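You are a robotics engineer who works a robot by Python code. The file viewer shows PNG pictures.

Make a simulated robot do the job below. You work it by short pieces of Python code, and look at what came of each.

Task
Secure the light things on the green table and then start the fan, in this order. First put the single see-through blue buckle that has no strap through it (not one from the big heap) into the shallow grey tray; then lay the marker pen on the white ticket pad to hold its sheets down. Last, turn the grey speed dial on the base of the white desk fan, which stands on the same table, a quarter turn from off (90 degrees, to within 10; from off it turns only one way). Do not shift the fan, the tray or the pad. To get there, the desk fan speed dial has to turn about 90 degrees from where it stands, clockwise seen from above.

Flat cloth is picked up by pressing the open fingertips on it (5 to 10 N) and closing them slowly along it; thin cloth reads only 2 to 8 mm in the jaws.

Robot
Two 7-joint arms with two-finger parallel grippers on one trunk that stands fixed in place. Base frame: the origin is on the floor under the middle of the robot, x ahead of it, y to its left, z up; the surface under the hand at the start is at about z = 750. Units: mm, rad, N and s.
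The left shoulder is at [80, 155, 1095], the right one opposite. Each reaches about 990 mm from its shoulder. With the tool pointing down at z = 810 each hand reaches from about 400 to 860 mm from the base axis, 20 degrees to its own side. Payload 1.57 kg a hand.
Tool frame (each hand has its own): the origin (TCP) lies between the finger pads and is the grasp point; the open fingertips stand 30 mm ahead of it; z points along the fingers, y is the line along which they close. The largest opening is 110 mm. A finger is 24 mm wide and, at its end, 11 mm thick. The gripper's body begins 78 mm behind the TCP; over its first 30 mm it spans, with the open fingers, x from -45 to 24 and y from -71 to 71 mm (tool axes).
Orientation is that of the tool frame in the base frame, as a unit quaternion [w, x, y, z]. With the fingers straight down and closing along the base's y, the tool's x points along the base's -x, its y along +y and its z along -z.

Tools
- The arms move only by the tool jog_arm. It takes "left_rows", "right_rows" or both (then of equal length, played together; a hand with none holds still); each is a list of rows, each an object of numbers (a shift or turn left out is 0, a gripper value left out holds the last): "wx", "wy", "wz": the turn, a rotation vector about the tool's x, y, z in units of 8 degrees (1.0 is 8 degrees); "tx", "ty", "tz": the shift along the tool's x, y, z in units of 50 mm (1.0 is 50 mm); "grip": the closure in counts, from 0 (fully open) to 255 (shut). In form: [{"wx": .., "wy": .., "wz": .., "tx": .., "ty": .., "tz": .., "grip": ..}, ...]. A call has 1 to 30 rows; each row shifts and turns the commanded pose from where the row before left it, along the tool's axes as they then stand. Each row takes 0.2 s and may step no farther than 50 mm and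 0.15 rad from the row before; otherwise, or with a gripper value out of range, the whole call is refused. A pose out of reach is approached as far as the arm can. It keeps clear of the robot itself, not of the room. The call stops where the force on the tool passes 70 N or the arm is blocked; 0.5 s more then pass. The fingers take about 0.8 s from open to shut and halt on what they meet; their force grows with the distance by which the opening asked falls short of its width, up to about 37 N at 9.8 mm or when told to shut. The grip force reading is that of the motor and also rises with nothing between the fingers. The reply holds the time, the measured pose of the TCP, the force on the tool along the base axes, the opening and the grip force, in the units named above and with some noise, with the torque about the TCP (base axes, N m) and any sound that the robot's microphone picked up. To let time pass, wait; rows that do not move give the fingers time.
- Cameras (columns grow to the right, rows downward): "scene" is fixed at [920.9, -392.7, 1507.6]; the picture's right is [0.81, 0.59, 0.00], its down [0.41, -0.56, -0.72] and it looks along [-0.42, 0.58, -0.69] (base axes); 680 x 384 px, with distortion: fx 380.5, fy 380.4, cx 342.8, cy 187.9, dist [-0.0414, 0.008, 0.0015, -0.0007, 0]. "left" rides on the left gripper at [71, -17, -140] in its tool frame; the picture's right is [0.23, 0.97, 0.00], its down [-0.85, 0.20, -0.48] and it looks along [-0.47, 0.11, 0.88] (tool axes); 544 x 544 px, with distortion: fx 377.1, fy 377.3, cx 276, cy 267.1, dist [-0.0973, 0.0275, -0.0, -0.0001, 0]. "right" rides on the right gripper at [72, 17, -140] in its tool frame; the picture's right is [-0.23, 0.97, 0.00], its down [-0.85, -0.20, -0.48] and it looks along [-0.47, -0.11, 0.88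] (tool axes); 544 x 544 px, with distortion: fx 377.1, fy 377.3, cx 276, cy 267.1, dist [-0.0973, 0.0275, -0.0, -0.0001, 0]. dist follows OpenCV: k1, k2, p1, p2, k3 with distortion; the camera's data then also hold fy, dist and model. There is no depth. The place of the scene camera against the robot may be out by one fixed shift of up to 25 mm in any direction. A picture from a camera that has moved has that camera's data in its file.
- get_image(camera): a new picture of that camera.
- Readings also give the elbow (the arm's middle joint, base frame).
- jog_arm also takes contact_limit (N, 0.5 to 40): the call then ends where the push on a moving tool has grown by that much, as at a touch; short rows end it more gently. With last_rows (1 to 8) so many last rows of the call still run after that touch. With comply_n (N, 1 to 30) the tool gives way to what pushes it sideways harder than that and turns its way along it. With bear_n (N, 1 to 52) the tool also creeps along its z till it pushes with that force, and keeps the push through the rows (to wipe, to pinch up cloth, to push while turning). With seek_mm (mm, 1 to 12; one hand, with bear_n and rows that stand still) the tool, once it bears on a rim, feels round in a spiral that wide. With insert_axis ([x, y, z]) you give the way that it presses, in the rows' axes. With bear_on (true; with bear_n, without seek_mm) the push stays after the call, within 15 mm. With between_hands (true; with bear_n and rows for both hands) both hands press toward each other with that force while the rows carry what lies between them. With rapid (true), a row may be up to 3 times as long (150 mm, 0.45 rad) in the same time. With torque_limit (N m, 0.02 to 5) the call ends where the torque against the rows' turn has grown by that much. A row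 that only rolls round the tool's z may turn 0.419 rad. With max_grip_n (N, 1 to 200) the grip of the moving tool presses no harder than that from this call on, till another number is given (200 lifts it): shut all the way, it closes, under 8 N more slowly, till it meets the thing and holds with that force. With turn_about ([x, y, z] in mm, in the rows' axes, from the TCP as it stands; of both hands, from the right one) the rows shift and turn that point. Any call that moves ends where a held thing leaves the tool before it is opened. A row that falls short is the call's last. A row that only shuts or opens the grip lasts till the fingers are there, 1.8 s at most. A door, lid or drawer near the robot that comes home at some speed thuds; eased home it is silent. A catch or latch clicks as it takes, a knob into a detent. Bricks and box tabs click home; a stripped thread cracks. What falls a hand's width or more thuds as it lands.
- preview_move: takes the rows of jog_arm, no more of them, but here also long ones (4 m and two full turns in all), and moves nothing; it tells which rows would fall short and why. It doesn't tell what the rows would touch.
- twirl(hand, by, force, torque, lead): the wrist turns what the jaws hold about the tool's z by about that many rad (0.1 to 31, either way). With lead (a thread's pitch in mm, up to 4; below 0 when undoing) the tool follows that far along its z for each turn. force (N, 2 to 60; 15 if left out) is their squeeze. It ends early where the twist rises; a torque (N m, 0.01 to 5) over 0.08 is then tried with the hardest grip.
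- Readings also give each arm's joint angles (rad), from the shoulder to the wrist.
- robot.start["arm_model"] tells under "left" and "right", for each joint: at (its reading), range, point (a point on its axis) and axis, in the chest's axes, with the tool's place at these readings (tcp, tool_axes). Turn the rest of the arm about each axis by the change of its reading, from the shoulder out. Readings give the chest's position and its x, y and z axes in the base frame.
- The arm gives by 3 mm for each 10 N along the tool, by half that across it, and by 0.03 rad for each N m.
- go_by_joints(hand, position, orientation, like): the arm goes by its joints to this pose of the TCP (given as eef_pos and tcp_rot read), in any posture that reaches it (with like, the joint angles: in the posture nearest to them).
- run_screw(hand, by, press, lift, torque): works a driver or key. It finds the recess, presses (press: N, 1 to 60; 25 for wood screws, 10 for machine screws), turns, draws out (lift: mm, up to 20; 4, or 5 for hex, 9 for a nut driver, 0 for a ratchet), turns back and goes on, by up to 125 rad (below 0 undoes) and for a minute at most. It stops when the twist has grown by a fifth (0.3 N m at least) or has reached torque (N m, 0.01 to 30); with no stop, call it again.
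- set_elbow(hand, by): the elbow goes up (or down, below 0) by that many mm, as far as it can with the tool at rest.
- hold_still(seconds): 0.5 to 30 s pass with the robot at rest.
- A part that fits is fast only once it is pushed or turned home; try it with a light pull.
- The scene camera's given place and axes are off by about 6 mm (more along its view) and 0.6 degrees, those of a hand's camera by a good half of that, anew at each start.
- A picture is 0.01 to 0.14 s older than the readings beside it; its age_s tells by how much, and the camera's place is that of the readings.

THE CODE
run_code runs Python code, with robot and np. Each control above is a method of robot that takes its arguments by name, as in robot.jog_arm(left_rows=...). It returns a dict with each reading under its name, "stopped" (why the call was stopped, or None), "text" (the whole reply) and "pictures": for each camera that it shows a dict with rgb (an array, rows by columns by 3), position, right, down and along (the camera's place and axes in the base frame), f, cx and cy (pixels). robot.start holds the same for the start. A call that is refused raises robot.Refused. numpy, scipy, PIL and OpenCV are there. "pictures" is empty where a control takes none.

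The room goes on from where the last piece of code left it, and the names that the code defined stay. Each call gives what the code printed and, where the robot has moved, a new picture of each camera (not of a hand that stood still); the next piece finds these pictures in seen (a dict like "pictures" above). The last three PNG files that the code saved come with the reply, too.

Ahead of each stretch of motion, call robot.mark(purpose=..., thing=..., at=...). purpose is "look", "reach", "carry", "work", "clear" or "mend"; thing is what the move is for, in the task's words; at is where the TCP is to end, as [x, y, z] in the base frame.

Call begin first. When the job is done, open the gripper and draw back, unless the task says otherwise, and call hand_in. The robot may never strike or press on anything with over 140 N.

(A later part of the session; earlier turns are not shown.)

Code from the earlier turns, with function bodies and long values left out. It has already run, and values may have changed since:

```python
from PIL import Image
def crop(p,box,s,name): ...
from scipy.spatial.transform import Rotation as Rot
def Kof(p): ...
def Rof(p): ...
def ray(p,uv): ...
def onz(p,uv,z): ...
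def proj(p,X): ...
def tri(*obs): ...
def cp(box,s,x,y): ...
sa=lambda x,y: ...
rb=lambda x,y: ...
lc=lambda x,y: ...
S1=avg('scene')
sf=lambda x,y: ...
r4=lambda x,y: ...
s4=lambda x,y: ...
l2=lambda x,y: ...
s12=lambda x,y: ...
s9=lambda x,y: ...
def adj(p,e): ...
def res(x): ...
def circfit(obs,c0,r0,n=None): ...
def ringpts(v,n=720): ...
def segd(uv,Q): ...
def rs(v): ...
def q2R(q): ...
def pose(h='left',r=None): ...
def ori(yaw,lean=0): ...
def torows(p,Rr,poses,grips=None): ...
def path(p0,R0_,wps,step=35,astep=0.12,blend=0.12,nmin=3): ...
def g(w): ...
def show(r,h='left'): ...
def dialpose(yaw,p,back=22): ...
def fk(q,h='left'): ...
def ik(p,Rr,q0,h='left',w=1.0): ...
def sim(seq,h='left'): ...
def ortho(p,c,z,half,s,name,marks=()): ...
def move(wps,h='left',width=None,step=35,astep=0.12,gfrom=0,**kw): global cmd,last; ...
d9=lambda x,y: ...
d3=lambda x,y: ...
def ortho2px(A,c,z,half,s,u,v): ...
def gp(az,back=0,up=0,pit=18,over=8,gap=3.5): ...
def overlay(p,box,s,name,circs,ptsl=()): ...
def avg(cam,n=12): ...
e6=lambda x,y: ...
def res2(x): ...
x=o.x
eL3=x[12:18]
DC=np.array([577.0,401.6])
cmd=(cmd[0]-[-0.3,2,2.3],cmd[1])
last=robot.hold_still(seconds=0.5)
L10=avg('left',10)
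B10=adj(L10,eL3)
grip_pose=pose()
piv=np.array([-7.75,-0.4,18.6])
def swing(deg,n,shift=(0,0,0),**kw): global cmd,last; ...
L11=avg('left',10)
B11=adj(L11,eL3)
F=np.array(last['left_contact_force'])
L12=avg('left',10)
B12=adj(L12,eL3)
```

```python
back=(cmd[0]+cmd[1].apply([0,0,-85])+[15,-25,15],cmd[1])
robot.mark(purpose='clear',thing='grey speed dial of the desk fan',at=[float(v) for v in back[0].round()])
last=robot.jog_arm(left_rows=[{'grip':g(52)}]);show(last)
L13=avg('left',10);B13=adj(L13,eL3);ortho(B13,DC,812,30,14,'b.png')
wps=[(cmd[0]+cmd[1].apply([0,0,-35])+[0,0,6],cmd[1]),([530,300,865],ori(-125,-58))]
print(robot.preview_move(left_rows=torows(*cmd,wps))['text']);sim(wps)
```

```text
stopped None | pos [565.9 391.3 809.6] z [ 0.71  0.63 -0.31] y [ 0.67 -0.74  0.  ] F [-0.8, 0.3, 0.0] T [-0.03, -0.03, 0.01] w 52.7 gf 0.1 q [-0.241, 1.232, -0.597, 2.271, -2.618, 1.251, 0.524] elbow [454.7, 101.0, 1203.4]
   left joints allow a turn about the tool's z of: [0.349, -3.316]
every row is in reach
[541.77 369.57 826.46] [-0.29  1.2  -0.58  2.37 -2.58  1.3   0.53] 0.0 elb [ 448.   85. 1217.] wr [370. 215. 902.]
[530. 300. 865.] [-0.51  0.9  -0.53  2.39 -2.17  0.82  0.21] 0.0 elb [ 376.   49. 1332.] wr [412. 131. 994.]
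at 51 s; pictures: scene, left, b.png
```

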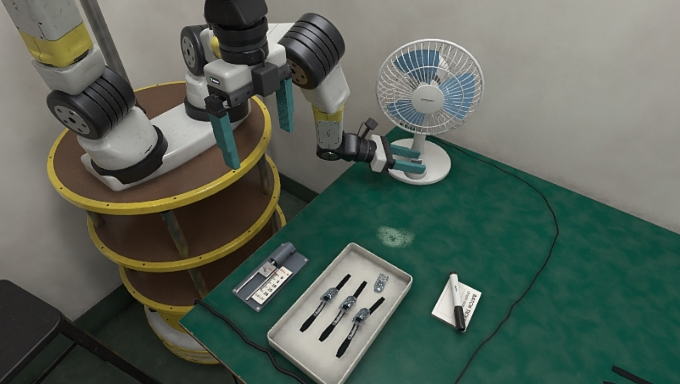

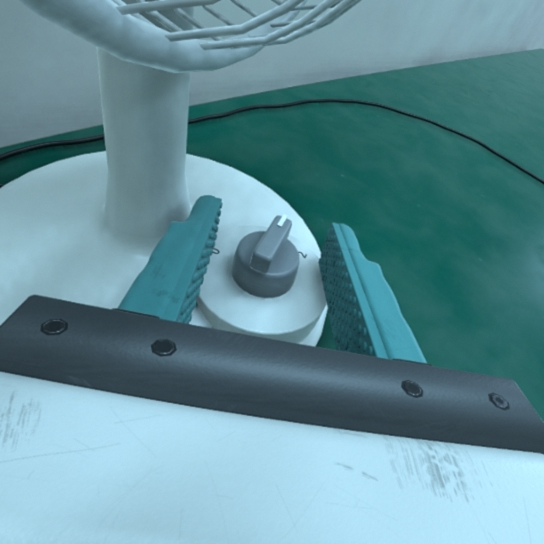

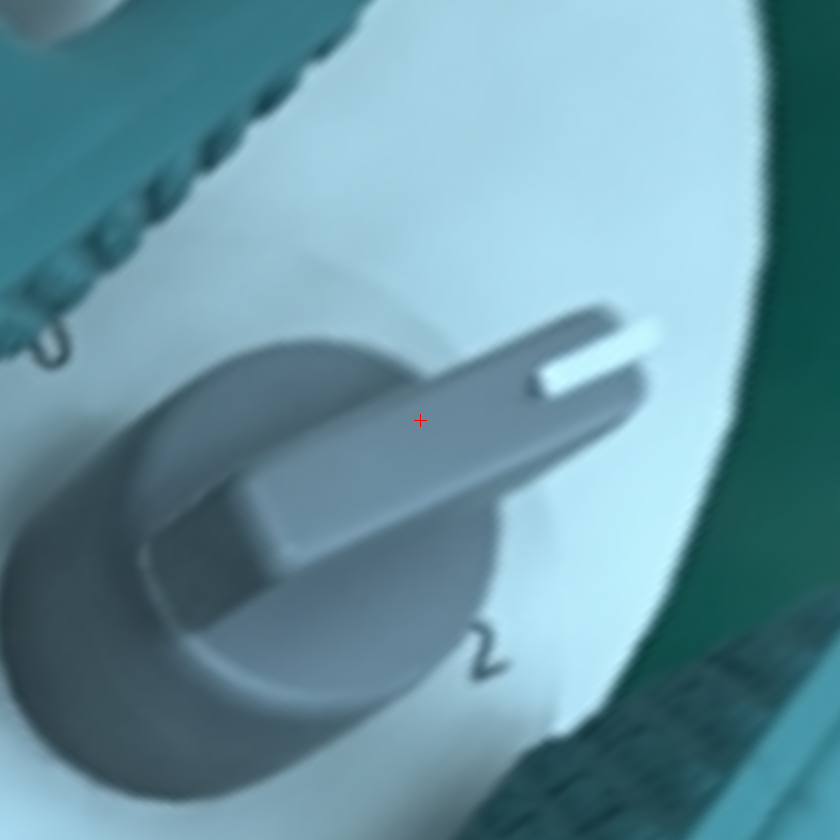

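```python
robot.mark(purpose='clear',thing='desk fan and its speed dial',at=[530,300,865])
move(wps,step=20,width=110,gfrom=4)
S9=avg('scene',10);L14=avg('left',10);B14=adj(L14,eL3)
ortho(B14,DC,812,50,9,'a.png')
bx=(220,100,520,384)
im=np.concatenate([q['rgb'][bx[1]:bx[3],bx[0]:bx[2]] for q in(S1,S9)],1);Image.fromarray(im).resize((1800,852),Image.BICUBIC).save('b.png')
d=np.clip(np.abs(S9['rgb'].astype(float)-S1['rgb'])*3,0,255).astype(np.uint8)[20:,220:600];Image.fromarray(d).resize((1140,1092),Image.BICUBIC).save('c.png')
```

```text
stopped None | pos [529.7 301.2 865.2] z [ 0.49  0.69 -0.53] y [ 0.82 -0.58  0.  ] F [0.9, 0.4, 0.7] T [0.0, 0.0, 0.01] w 109.9 gf 0.1 q [-0.508, 0.892, -0.538, 2.402, -2.19, 0.822, 0.227] elbow [371.4, 52.8, 1333.7]
   left joints allow a turn about the tool's z of: [4.189, -3.665]
at 54 s; pictures: scene, left, a.png, b.png, c.png
```

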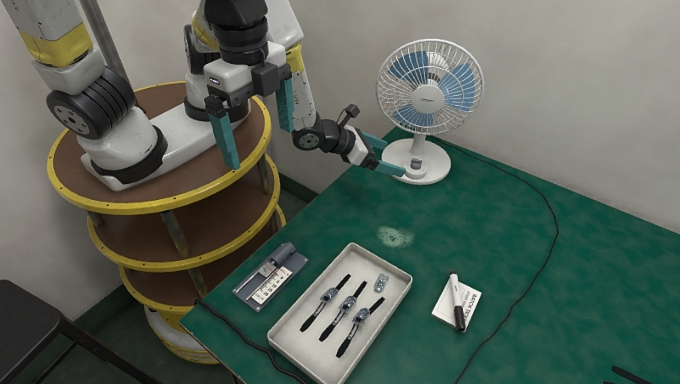

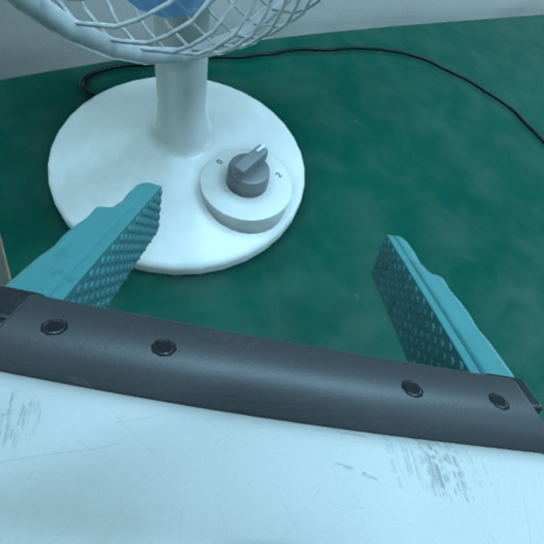

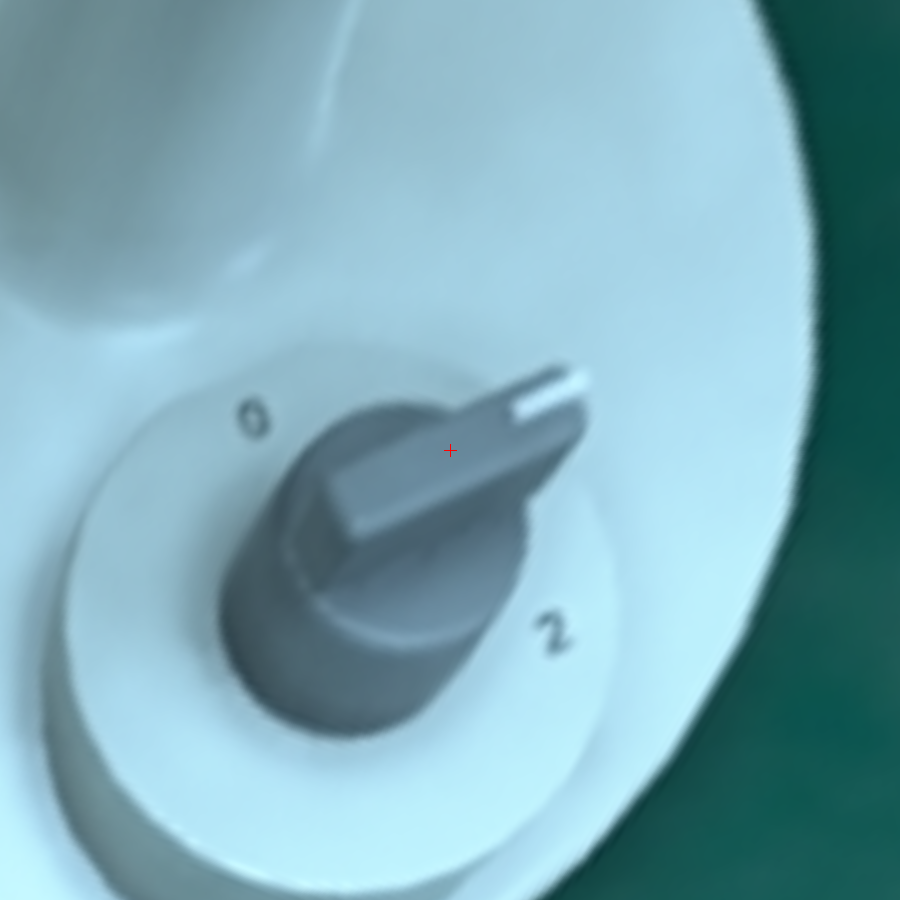

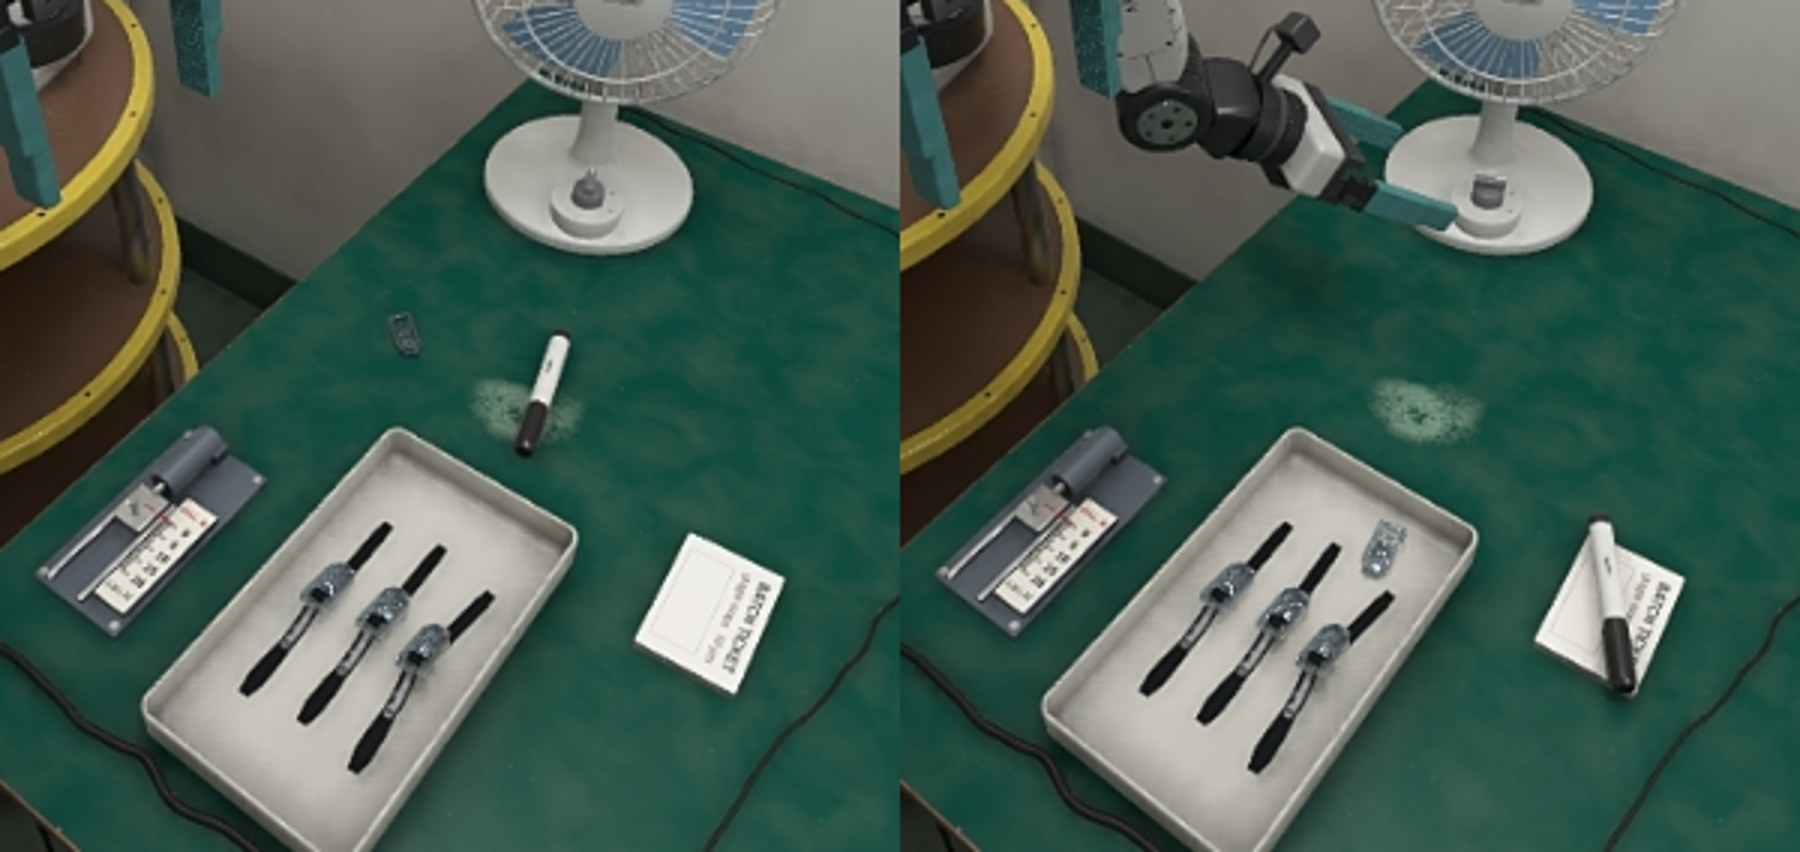

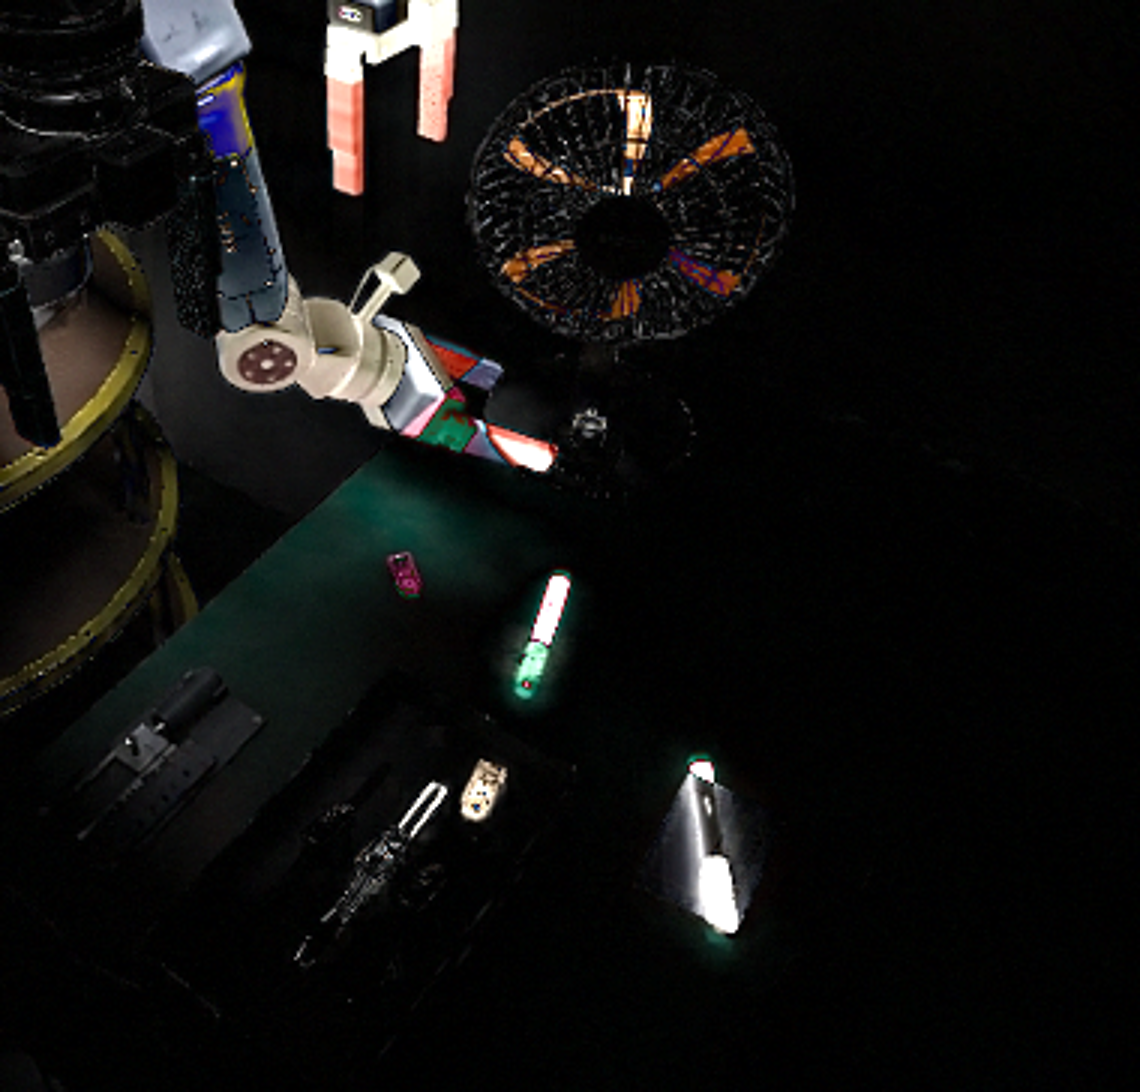

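Request:
hand_in()

```text
Handed in.
```

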